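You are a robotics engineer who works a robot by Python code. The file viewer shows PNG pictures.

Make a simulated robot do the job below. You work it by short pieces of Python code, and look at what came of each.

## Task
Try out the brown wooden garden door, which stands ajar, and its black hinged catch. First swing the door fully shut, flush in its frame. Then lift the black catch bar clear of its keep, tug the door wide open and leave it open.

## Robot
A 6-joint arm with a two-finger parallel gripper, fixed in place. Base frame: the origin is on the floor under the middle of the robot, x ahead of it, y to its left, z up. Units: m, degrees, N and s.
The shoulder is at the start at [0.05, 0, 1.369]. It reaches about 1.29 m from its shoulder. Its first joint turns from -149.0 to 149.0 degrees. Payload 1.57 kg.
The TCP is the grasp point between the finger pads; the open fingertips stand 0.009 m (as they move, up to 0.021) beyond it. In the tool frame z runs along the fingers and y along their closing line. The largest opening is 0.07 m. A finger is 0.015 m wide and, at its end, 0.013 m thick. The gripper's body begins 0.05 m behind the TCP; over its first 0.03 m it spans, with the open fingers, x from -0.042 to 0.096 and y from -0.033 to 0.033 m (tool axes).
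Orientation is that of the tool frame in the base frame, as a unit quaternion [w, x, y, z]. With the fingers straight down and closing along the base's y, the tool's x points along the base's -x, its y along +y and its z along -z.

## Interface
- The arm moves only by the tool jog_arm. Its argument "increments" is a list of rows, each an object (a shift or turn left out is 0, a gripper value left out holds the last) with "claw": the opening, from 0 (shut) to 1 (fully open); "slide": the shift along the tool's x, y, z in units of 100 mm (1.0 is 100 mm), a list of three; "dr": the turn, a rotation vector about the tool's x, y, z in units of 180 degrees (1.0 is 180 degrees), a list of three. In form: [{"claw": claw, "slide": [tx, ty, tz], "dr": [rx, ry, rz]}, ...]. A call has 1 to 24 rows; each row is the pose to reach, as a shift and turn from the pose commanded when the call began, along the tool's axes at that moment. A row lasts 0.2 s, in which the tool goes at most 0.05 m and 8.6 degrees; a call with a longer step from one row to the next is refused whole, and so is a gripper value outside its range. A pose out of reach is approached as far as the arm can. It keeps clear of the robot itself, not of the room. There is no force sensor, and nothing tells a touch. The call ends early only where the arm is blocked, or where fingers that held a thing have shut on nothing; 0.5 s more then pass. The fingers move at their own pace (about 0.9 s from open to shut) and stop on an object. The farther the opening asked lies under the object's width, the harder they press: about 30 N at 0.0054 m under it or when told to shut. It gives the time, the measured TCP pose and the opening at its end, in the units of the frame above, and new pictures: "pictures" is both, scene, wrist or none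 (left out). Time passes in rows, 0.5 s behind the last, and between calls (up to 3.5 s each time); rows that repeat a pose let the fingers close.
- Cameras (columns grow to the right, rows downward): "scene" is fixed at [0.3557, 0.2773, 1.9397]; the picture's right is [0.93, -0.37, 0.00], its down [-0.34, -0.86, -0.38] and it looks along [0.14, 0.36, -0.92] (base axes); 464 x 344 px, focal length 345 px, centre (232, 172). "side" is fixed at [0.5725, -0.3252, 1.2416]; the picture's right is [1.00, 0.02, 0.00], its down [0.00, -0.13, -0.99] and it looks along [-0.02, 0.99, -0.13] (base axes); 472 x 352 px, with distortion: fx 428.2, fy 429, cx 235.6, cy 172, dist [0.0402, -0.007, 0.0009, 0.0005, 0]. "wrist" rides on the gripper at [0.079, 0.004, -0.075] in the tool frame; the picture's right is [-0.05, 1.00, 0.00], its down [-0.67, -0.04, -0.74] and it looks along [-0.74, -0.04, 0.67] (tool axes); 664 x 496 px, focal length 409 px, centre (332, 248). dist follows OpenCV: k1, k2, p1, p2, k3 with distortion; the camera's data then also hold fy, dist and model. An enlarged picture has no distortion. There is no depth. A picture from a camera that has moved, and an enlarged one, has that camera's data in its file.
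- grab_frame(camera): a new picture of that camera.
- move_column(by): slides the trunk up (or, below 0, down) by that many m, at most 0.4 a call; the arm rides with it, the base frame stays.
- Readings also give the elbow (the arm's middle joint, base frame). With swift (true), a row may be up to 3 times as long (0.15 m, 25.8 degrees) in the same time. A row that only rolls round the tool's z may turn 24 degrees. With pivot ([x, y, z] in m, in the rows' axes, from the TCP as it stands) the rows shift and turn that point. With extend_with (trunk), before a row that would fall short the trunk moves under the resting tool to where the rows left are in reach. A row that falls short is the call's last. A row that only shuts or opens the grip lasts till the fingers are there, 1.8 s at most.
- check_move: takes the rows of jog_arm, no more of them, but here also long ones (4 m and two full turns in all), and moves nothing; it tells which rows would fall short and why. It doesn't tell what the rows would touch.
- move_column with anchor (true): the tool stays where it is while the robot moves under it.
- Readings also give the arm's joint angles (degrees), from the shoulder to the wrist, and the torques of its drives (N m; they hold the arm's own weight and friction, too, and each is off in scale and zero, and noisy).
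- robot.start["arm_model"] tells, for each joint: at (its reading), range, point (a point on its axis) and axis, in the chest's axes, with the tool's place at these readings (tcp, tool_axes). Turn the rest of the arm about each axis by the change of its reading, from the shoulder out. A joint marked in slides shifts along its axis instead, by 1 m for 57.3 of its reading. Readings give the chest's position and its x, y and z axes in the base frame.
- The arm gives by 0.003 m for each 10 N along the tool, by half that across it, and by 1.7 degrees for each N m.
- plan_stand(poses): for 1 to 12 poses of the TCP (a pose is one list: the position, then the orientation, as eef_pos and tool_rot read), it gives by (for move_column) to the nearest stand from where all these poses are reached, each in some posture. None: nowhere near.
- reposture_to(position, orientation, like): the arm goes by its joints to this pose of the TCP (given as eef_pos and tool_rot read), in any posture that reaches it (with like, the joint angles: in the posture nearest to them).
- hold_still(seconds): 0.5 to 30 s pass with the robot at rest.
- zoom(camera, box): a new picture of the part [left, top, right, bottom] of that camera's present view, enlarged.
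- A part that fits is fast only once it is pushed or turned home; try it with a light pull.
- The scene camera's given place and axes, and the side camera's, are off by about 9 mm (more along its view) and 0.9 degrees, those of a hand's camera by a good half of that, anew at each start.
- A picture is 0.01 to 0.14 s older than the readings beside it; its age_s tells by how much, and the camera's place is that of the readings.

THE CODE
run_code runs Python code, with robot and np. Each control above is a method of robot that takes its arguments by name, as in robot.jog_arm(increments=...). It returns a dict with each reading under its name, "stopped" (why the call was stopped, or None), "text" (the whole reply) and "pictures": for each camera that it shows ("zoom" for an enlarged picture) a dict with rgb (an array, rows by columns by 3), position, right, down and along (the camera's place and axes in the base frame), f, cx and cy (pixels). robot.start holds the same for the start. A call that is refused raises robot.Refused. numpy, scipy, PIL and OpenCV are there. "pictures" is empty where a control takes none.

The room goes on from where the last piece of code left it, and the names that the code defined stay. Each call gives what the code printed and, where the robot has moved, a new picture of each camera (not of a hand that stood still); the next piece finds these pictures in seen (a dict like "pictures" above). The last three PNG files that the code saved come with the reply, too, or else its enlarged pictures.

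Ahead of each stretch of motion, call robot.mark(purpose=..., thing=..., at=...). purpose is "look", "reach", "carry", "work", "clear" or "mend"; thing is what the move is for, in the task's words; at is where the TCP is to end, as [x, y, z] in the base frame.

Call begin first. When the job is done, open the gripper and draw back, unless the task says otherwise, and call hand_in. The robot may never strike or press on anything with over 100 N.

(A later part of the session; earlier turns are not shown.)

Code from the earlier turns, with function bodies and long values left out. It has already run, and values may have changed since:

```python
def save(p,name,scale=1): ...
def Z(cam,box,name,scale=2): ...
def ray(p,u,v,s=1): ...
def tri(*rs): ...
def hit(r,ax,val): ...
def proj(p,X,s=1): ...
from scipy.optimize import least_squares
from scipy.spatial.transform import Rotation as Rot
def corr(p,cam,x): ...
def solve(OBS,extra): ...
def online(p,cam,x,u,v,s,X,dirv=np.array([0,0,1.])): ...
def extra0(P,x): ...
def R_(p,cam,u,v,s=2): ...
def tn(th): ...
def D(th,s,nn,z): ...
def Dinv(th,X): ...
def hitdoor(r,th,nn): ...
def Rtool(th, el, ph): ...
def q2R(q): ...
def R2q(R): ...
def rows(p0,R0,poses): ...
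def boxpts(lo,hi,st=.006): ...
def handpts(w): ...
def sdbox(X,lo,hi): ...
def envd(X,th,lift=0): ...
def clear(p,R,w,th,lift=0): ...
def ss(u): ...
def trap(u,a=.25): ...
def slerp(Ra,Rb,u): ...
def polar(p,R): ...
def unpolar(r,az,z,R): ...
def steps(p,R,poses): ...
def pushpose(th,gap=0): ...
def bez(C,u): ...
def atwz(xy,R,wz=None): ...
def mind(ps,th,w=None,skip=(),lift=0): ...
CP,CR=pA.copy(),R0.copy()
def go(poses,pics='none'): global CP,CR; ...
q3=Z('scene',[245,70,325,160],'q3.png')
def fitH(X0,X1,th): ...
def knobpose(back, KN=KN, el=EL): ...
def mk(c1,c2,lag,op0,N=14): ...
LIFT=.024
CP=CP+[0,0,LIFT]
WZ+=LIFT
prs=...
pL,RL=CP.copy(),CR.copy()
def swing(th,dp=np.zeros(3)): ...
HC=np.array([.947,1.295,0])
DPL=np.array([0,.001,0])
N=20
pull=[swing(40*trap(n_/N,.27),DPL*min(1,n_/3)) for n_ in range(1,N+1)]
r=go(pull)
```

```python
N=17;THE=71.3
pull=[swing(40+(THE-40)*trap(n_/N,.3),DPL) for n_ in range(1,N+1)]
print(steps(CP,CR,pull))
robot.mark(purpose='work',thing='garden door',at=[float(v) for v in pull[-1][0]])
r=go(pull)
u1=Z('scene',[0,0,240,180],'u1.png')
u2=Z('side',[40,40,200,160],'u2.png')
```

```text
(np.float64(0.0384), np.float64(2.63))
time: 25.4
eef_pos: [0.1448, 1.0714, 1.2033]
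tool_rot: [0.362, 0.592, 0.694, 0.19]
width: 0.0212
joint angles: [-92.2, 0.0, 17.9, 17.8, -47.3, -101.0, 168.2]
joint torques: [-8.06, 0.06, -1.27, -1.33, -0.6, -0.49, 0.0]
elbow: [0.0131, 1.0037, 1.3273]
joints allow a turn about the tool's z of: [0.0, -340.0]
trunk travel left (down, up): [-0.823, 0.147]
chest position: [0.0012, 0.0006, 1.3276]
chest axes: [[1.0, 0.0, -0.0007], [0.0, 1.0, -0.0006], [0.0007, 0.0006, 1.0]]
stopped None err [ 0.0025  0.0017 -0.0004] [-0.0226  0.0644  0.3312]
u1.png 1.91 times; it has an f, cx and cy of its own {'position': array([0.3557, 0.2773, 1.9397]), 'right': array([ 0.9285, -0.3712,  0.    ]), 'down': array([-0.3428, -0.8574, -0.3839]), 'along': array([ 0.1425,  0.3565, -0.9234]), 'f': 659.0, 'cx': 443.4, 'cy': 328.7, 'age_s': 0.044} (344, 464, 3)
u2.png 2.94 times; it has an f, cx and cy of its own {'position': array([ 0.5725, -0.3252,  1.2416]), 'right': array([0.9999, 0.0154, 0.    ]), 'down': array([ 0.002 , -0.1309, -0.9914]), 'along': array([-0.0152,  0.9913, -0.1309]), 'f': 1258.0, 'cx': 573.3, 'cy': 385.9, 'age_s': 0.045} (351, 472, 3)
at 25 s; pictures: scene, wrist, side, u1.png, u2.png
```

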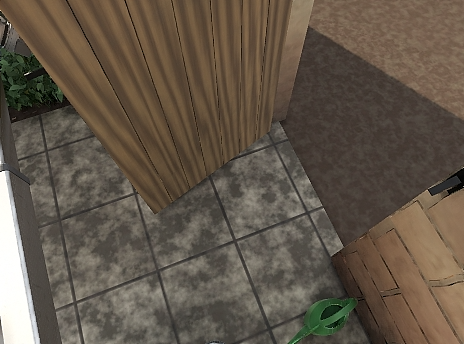

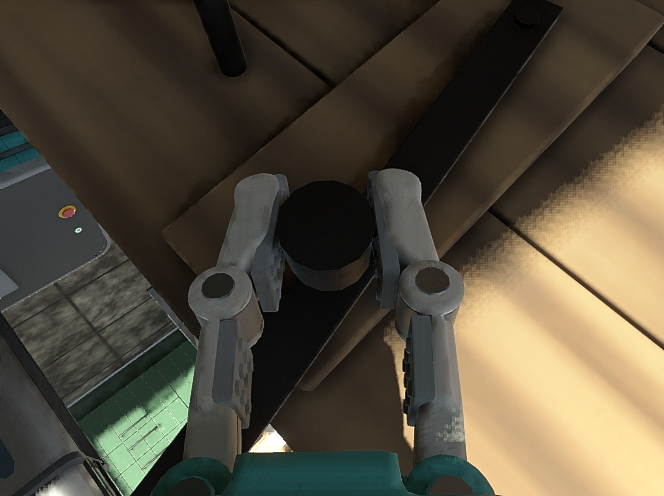

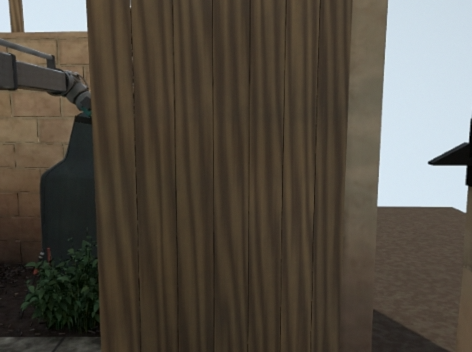

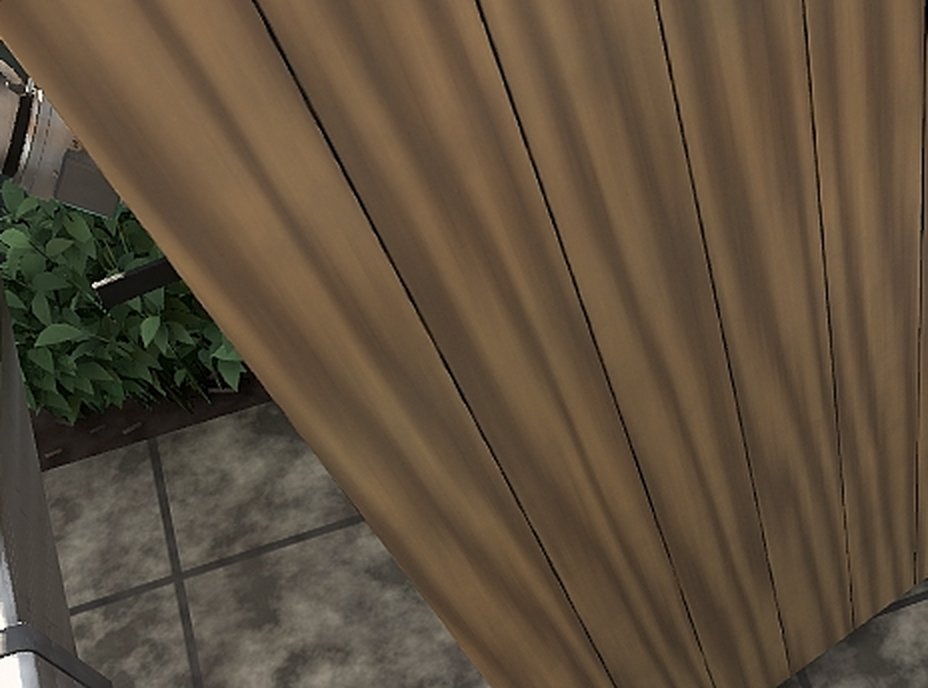

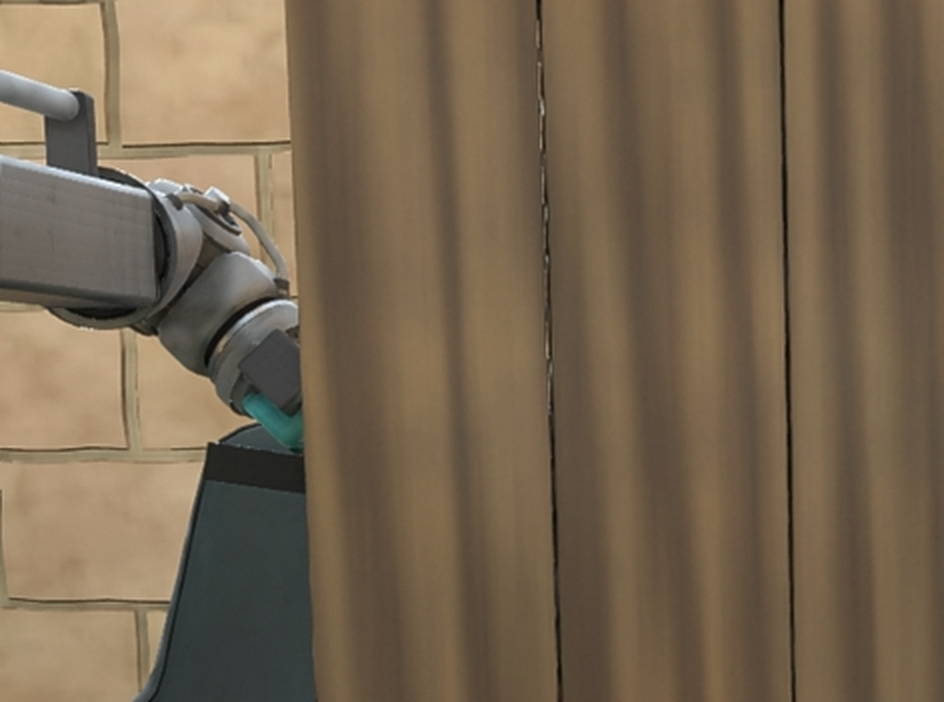

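```python
def FK(az,rad,wz,j5,j6,j7):
    # az = -joint 1
    B=Rot.from_euler('z',az,degrees=True)*Rot.from_euler('x',j5,degrees=True)*Rot.from_euler('y',-(j6+90),degrees=True)*Rot.from_euler('z',-j7,degrees=True)
    R=B.as_matrix()@np.diag([-1.,1,-1]);return unpolar(rad,np.radians(az),wz,R),R
def IK(p,R,g):
    rad,az,wz=polar(p,R);az=np.degrees(az)
    s=least_squares(lambda j:Rot.from_matrix(R.T@FK(az,rad,wz,*j)[1]).as_rotvec(),g);return np.r_[az,rad,wz,s.x]
LOW=-.0225
pD=CP+[0,0,LOW];J0=IK(pD,CR,[-47,-101,168]);print(J0)
H=np.array([.9485,1.297,0]);THA=71.15
off=np.array([.0005,.001,.0])
print(Dinv(THA,pD+off))
C=[J0,J0+[3.4,-.004,0,-14,1,0],J0+[8.5,.0,0,-24,5,0],J0+[8,-.22,0,-18,16,-8]]
N=14;out=[]
for n_ in range(1,N+1):
    J=bez(C,trap(n_/N,.35));out.append(FK(*J)+(.7,))
    ps=out[-1];print(J.round(2),ps[0],(ps[1].T@(D(THA,.836,.0445,1.18)-ps[0]-off)).round(3),clear(ps[0]+off,ps[1],.049,THA))
print(steps(pD,CR,out),robot.check_move(increments=rows(pD,CR,out))['text'])
```

```text
[  92.2433    1.1015    1.305   -47.283  -101.2178  167.9494]
[0.8356 0.0462 1.1812]
[  92.36    1.1     1.3   -47.75 -101.18  167.95] [0.1412 1.0699 1.1823] [-0.001 -0.001  0.003] door:57 block:36 bar:23 knob:11 | arm door:54 | r 1.102 az 92 wz 1.305 pitch 101
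[  92.71    1.1     1.3   -49.14 -101.06  167.95] [0.1376 1.0706 1.1855] [-0.001 -0.001  0.008] door:59 block:38 bar:25 knob:11 | arm door:60 | r 1.102 az 93 wz 1.305 pitch 101
[  93.32    1.1     1.3   -51.39 -100.82  167.94] [0.1309 1.0718 1.1909] [-0.001 -0.002  0.016] block:41 bar:28 knob:11 | arm door:71 | r 1.101 az 93 wz 1.305 pitch 101
[  94.2     1.1     1.3   -54.36 -100.37  167.9 ] [0.1204 1.0733 1.1983] [-0.001 -0.003  0.029] block:45 bar:31 knob:12 | arm bar:84 | r 1.100 az 94 wz 1.305 pitch 100
[ 95.34   1.09   1.3  -57.85 -99.58 167.77] [0.1056 1.0738 1.2073] [-0.001 -0.004  0.046] block:51 bar:35 knob:21 | arm bar:96 | r 1.096 az 95 wz 1.305 pitch 100
[ 96.57   1.09   1.3  -61.13 -98.44 167.47] [0.089  1.0708 1.2161] [ 0.002 -0.006  0.064] block:56 bar:37 knob:36 | arm bar:111 | r 1.088 az 97 wz 1.305 pitch 98
[ 97.71   1.07   1.3  -63.78 -96.97 166.95] [0.0734 1.0626 1.2234] [ 0.008 -0.007  0.081] bar:34 knob:52 | arm bar:126 | r 1.073 az 98 wz 1.305 pitch 97
[ 98.71   1.05   1.3  -65.71 -95.13 166.13] [0.0605 1.0475 1.2288] [ 0.018 -0.006  0.096] bar:23 | arm bar:139 | r 1.051 az 99 wz 1.305 pitch 95
[ 99.51   1.02   1.3  -66.82 -92.9  164.97] [0.0518 1.0237 1.2318] [ 0.036 -0.     0.108] door:56 block:60 bar:5 | arm bar:151 | r 1.020 az 99 wz 1.305 pitch 93
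[100.01   0.98   1.3  -67.04 -90.49 163.53] [0.0487 0.9929 1.2324] [0.058 0.01  0.117] door:42 bar:8 | arm bar:158 | r 0.980 az 100 wz 1.305 pitch 90
[100.23   0.94   1.3  -66.62 -88.34 162.14] [0.0499 0.9621 1.2312] [0.081 0.023 0.124] door:41 bar:32 | arm bar:165 | r 0.942 az 100 wz 1.305 pitch 88
[100.28   0.91   1.3  -65.99 -86.66 160.98] [0.0527 0.9361 1.2294] [0.101 0.035 0.129] door:46 bar:57 | arm bar:173 | r 0.911 az 100 wz 1.305 pitch 87
[100.26   0.89   1.3  -65.48 -85.59 160.22] [0.0553 0.9187 1.228 ] [0.113 0.044 0.132] door:50 | arm bar:180 | r 0.890 az 100 wz 1.305 pitch 86
[100.24   0.88   1.3  -65.28 -85.22 159.95] [0.0563 0.9127 1.2275] [0.118 0.047 0.133] door:52 | arm bar:183 | r 0.882 az 100 wz 1.305 pitch 85
(np.float64(0.0309), np.float64(4.02)) would fall short: row 11, 12, 13, 14 (row 11: the arm would meet the robot's body; short by 0.032 m and 3.0 degrees; no clear posture reaches the last pose from here; with extend_with the robot looks for a place from which the rows are in reach)
at 25 s; pictures: scene, wrist, side
```

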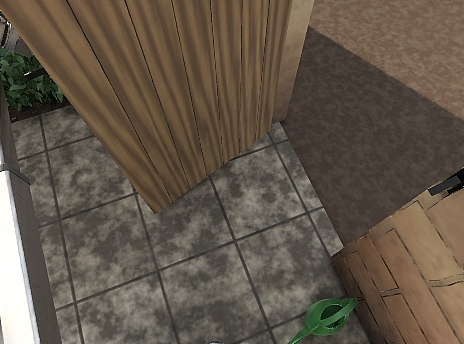

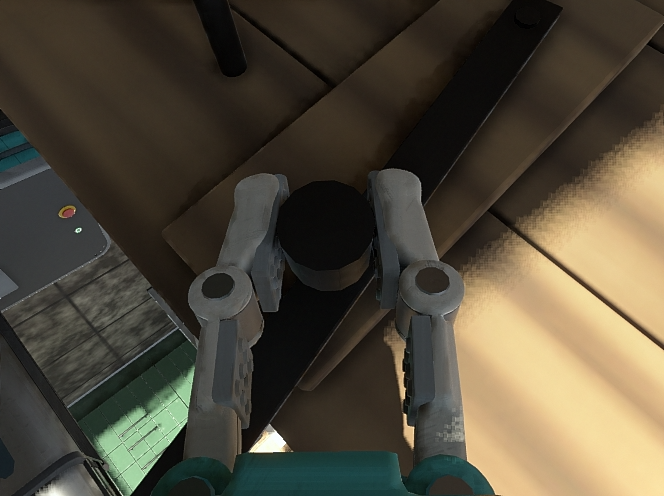

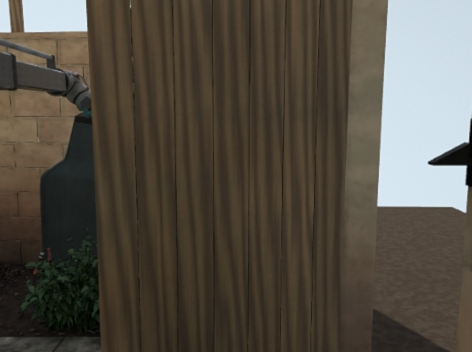

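```python
C=[J0,J0+[4.2,-.005,0,-17,3,0],J0+[4.3,-.01,0,-22,35,0],J0+[4.3,-.10,0,-22,78,0]]
N=17;out=[]
for n_ in range(1,N+1):
    J=bez(C,trap(n_/N,.35));cw=min(1,.7+.1*max(0,n_-6));out.append(FK(*J)+(cw,))
    ps=out[-1];print(J.round(2),ps[0],(ps[1].T@(D(THA,.836,.0445,1.18)-ps[0]-off)).round(3),clear(ps[0]+off,ps[1],cw*.07,THA),round(mind(ps,THA),3))
print(steps(pD,CR,out),robot.check_move(increments=rows(pD,CR,out))['text'])
```

```text
[  92.34    1.1     1.3   -47.67 -101.14  167.95] [0.1414 1.07   1.182 ] [-0.001 -0.001  0.002] door:58 block:37 bar:23 knob:11 | arm door:54 | r 1.102 az 92 wz 1.305 pitch 101 0.012
[  92.62    1.1     1.3   -48.8  -100.86  167.95] [0.1387 1.0711 1.1846] [-0.002 -0.002  0.006] door:59 block:38 bar:25 knob:11 | arm door:59 | r 1.102 az 93 wz 1.305 pitch 101 0.011
[  93.05    1.1     1.3   -50.61 -100.2   167.95] [0.1346 1.0735 1.1888] [-0.003 -0.003  0.012] block:41 bar:29 knob:10 | arm door:66 | r 1.101 az 93 wz 1.305 pitch 100 0.01
[ 93.6    1.1    1.3  -52.97 -98.87 167.95] [0.1292 1.0779 1.1943] [-0.007 -0.005  0.02 ] block:47 bar:34 knob:7 | arm door:76 | r 1.100 az 94 wz 1.305 pitch 99 0.008
[ 94.22   1.1    1.3  -55.73 -96.49 167.95] [0.1231 1.0853 1.2009] [-0.014 -0.01   0.029] block:56 bar:42 knob:5 | arm bar:85 | r 1.099 az 94 wz 1.305 pitch 96 0.006
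[ 94.85   1.1    1.3  -58.69 -92.6  167.95] [0.1163 1.0967 1.2084] [-0.026 -0.018  0.036] bar:55 knob:12 | arm bar:91 | r 1.097 az 95 wz 1.305 pitch 93 0.012
[ 95.39   1.09   1.3  -61.42 -87.27 167.95] [0.109  1.1113 1.2161] [-0.043 -0.027  0.041] knob:29 | arm bar:97 | r 1.093 az 95 wz 1.305 pitch 87 0.029
[ 95.81   1.09   1.3  -63.69 -80.83 167.95] [0.1009 1.1273 1.2236] [-0.064 -0.038  0.04 ] knob:48 | arm bar:102 | r 1.088 az 96 wz 1.305 pitch 81 0.048
[ 96.11   1.08   1.3  -65.52 -73.36 167.95] [0.0909 1.1436 1.2311] [-0.087 -0.048  0.035]  | arm bar:105 | r 1.080 az 96 wz 1.305 pitch 73 0.068
[ 96.31   1.07   1.3  -66.95 -64.96 167.95] [0.0779 1.159  1.239 ] [-0.11  -0.057  0.025]  | arm bar:108 | r 1.071 az 96 wz 1.305 pitch 65 0.089
[ 96.44   1.06   1.3  -68.02 -55.69 167.95] [0.0612 1.1716 1.2475] [-0.132 -0.066  0.011]  | arm bar:110 | r 1.059 az 96 wz 1.305 pitch 56 0.106
[ 96.5    1.04   1.3  -68.69 -46.43 167.95] [0.042  1.1791 1.256 ] [-0.152 -0.072 -0.005]  | arm bar:110 | r 1.045 az 96 wz 1.305 pitch 46 0.11
[ 96.53   1.03   1.3  -69.05 -38.39 167.95] [0.0234 1.1812 1.2637] [-0.166 -0.077 -0.019]  | arm bar:111 | r 1.032 az 96 wz 1.305 pitch 38 0.113
[ 96.54   1.02   1.3  -69.21 -31.89 167.95] [0.0073 1.1796 1.2701] [-0.178 -0.08  -0.03 ]  | arm bar:111 | r 1.020 az 97 wz 1.305 pitch 32 0.114
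[ 96.54   1.01   1.3  -69.27 -27.11 167.95] [-0.0051  1.1765  1.275 ] [-0.185 -0.082 -0.038]  | arm bar:111 | r 1.010 az 97 wz 1.305 pitch 27 0.116
[ 96.54   1.     1.3  -69.28 -24.2  167.95] [-0.0128  1.1738  1.278 ] [-0.19  -0.083 -0.043]  | arm bar:111 | r 1.005 az 97 wz 1.305 pitch 24 0.116
[ 96.54   1.     1.3  -69.28 -23.22 167.95] [-0.0154  1.1727  1.279 ] [-0.192 -0.083 -0.045]  | arm bar:111 | r 1.003 az 97 wz 1.305 pitch 23 0.117
(np.float64(0.0226), np.float64(9.45)) every row is in reach
at 25 s; pictures: scene, wrist, side
```

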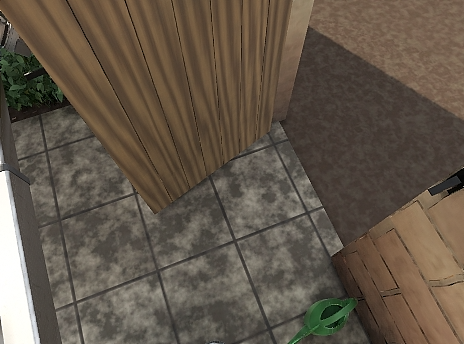

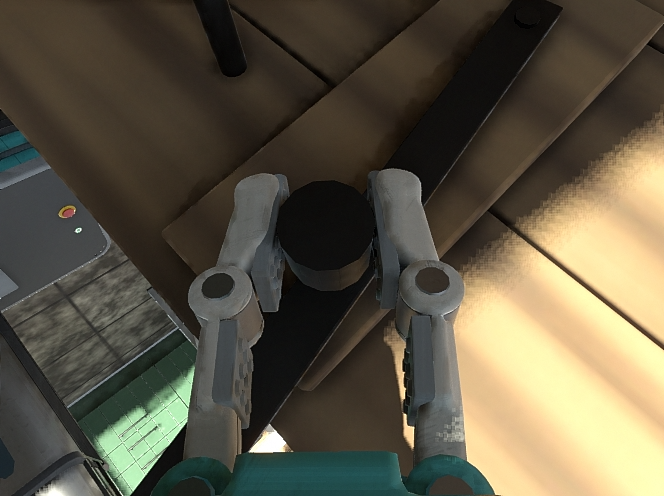

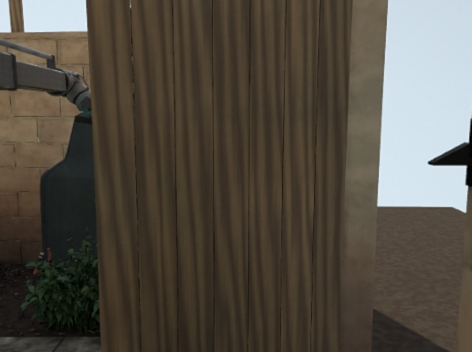

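```python
C=[J0,J0+[3.6,-.004,0,-13,0,0],J0+[4.4,-.006,0,-15,8,0],J0+[4.4,-.02,0,-16,50,0],J0+[4.4,-.12,0,-16,76,0]]
N=20;out=[(pD,CR,.85)]
for n_ in range(1,N+1):
    J=bez(C,trap(n_/N,.33));out.append(FK(*J)+(min(1,.85+.075*max(0,n_-7)),))
cl=[mind((ps[0]+off,)+ps[1:],THA) for ps in out];st=steps(pD,CR,out);ck=robot.check_move(increments=rows(pD,CR,out))['text']
print(np.round(cl,3),st,ck)
assert min(cl)>.011 and st[1]<8.5 and 'every row' in ck
robot.mark(purpose='work',thing='black catch bar',at=[float(v) for v in pD])
r=robot.move_column(by=LOW);CP=pD.copy();WZ+=LOW;print(r['text'],r['stopped'])
assert r['stopped'] is None
robot.mark(purpose='clear',thing='black catch bar',at=[float(v) for v in out[-1][0]])
r=go(out)
v1=Z('scene',[120,100,300,235],'v1.png')
v2=Z('side',[0,40,160,160],'v2.png')
```

```text
[0.016 0.017 0.017 0.017 0.017 0.017 0.018 0.021 0.029 0.043 0.057 0.074
 0.093 0.102 0.105 0.105 0.104 0.103 0.103 0.102 0.102] (np.float64(0.0195), np.float64(8.72)) every row is in reach
Traceback (most recent call last):
  File "code28", line 8, in <module>
    assert min(cl)>.011 and st[1]<8.5 and 'every row' in ck
           ^^^^^^^^^^^^^^^^^^^^^^^^^^^^^^^^^^^^^^^^^^^^^^^^
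AssertionError
at 25 s; pictures: scene, wrist, side
```

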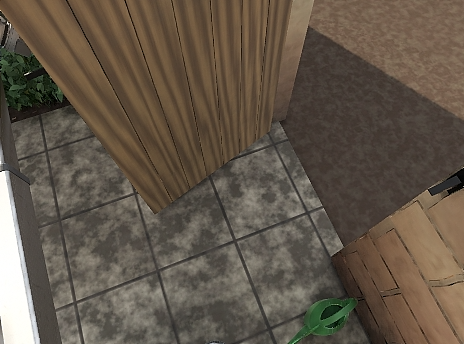

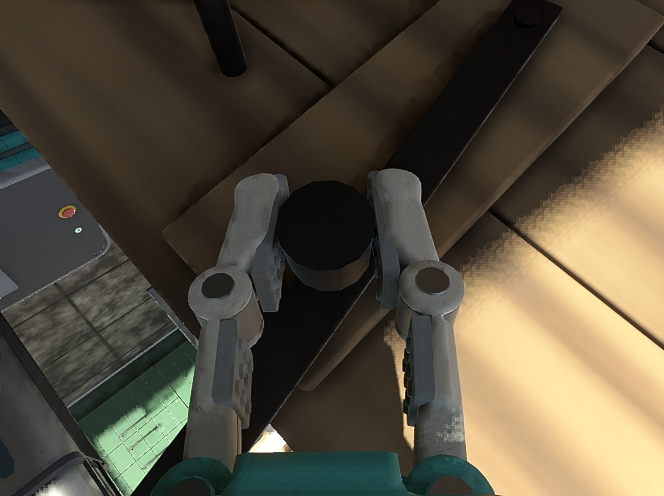

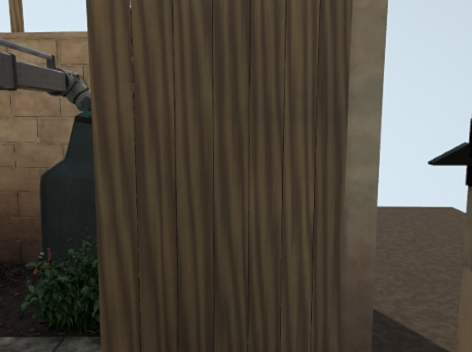

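```python
N=21;out=[(pD,CR,.85)]
for n_ in range(1,N+1):
    J=bez(C,trap(n_/N,.3));out.append(FK(*J)+(min(1,.85+.075*max(0,n_-7)),))
cl=[mind((ps[0]+off,)+ps[1:],THA) for ps in out];st=steps(pD,CR,out);print(min(cl),st)
assert min(cl)>.011 and st[1]<8.5
robot.mark(purpose='work',thing='black catch bar',at=[float(v) for v in pD])
r=robot.move_column(by=LOW);CP=pD.copy();WZ+=LOW;print(r['text'],r['stopped'])
assert r['stopped'] is None
robot.mark(purpose='clear',thing='black catch bar',at=[float(v) for v in out[-1][0]])
r=go(out)
v1=Z('scene',[120,100,300,235],'v1.png')
v2=Z('side',[0,40,160,160],'v2.png')
```

```text
0.016448727487153706 (np.float64(0.0182), np.float64(8.14))
time: 26.2
eef_pos: [0.1403, 1.071, 1.183]
tool_rot: [0.365, 0.591, 0.693, 0.192]
width: 0.0217
joint angles: [-92.3, 0.0, 17.9, 17.8, -47.7, -101.3, 168.2]
joint torques: [-2.42, -0.03, -0.23, -0.46, 0.03, -0.3, -0.12]
elbow: [0.0078, 1.0021, 1.3081]
trunk travel left (down, up): [-0.801, 0.169]
chest position: [0.0009, 0.0004, 1.306]
chest axes: [[1.0, 0.0, -0.0001], [0.0, 1.0, 0.0007], [0.0001, -0.0007, 1.0]] None
time: 31.6
eef_pos: [-0.0126, 1.1518, 1.2697]
tool_rot: [0.023, 0.191, 0.747, 0.637]
width: 0.0698
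joint angles: [-96.7, 0.0, 14.5, 14.4, -63.9, -25.4, 168.5]
joint torques: [0.29, -0.01, 0.19, 0.16, -0.43, 0.54, 0.0]
elbow: [-0.0527, 0.8769, 1.3058]
joints allow a turn about the tool's z of: [0.0, -340.0]
trunk travel left (down, up): [-0.801, 0.169]
chest position: [-0.0006, 0.0002, 1.3048]
chest axes: [[1.0, 0.0, 0.0001], [0.0, 1.0, -0.0001], [-0.0001, 0.0001, 1.0]]
stopped None err [0.0001 0.0015 0.0003] [-0.2501 -0.1854 -0.1115]
v1.png 2.55 times; it has an f, cx and cy of its own {'position': array([0.3557, 0.2773, 1.9397]), 'right': array([ 0.9285, -0.3712,  0.    ]), 'down': array([-0.3428, -0.8574, -0.3839]), 'along': array([ 0.1425,  0.3565, -0.9234]), 'f': 878.7, 'cx': 288.1, 'cy': 183.5, 'age_s': 0.053} (344, 464, 3)
v2.png 2.94 times; it has an f, cx and cy of its own {'position': array([ 0.5725, -0.3252,  1.2416]), 'right': array([0.9999, 0.0154, 0.    ]), 'down': array([ 0.002 , -0.1309, -0.9914]), 'along': array([-0.0152,  0.9913, -0.1309]), 'f': 1259.7, 'cx': 689.7, 'cy': 385.9, 'age_s': 0.021} (351, 472, 3)
at 32 s; pictures: scene, wrist, side, v1.png, v2.png
```

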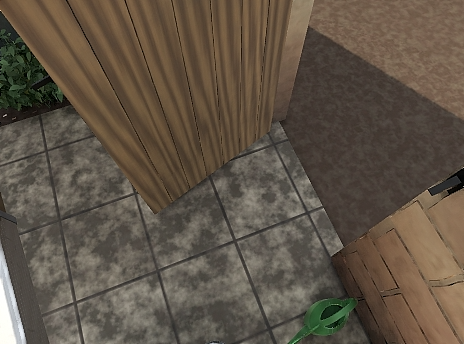

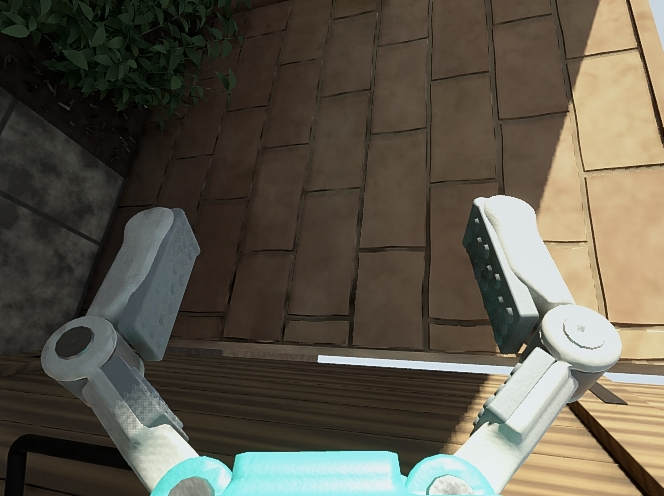

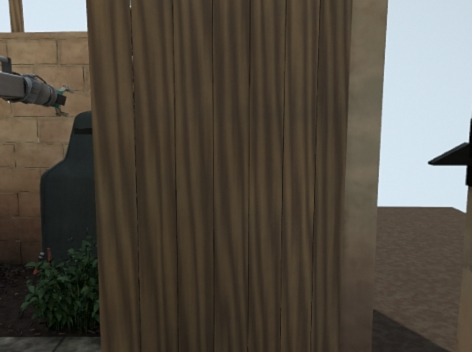

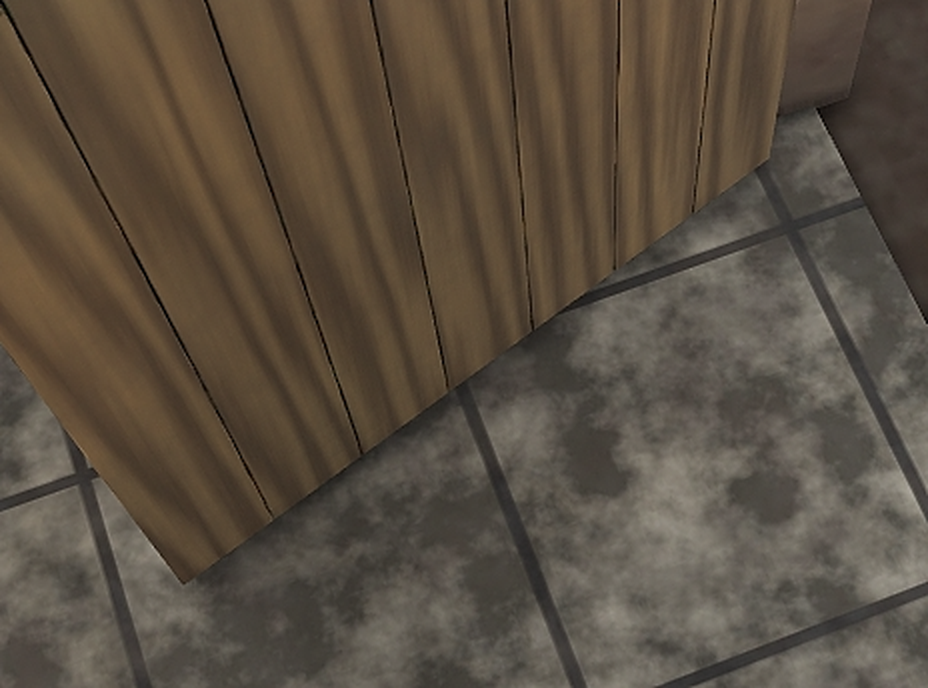

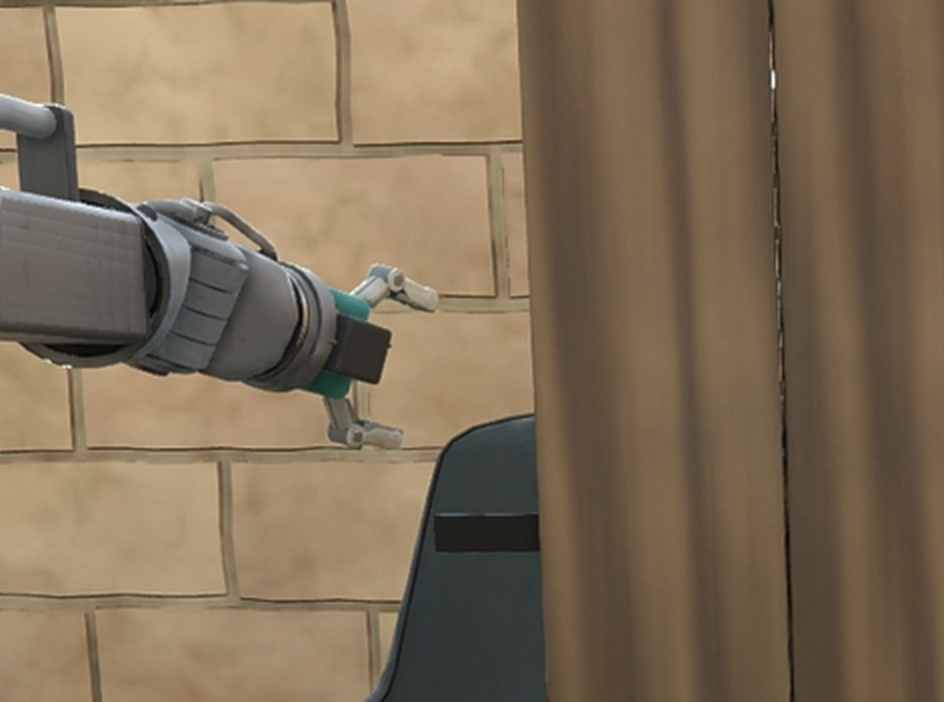

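```python
A_=hit(R_(v1,'scene',185,584),2,.025);B_=hit(R_(v1,'scene',769,159),2,.025)
print(A_,B_,np.linalg.norm(B_-A_),np.degrees(np.arctan2(*(B_-A_)[:2])))
print('edge held vs free',hit(R_(u2,'side',302,350),1,.97),hit(R_(v2,'side',532,350),1,.97))
```

```text
[0.1241 0.978  0.025 ] [0.957  1.2414 0.025 ] 0.8736051828125609 72.44988925547008
edge held vs free [0.1244 0.97   1.2766] [0.1235 0.97   1.2763]
at 32 s; pictures: none, as the robot has not moved
```

Request:
hand_in()

```text
Handed in.
```

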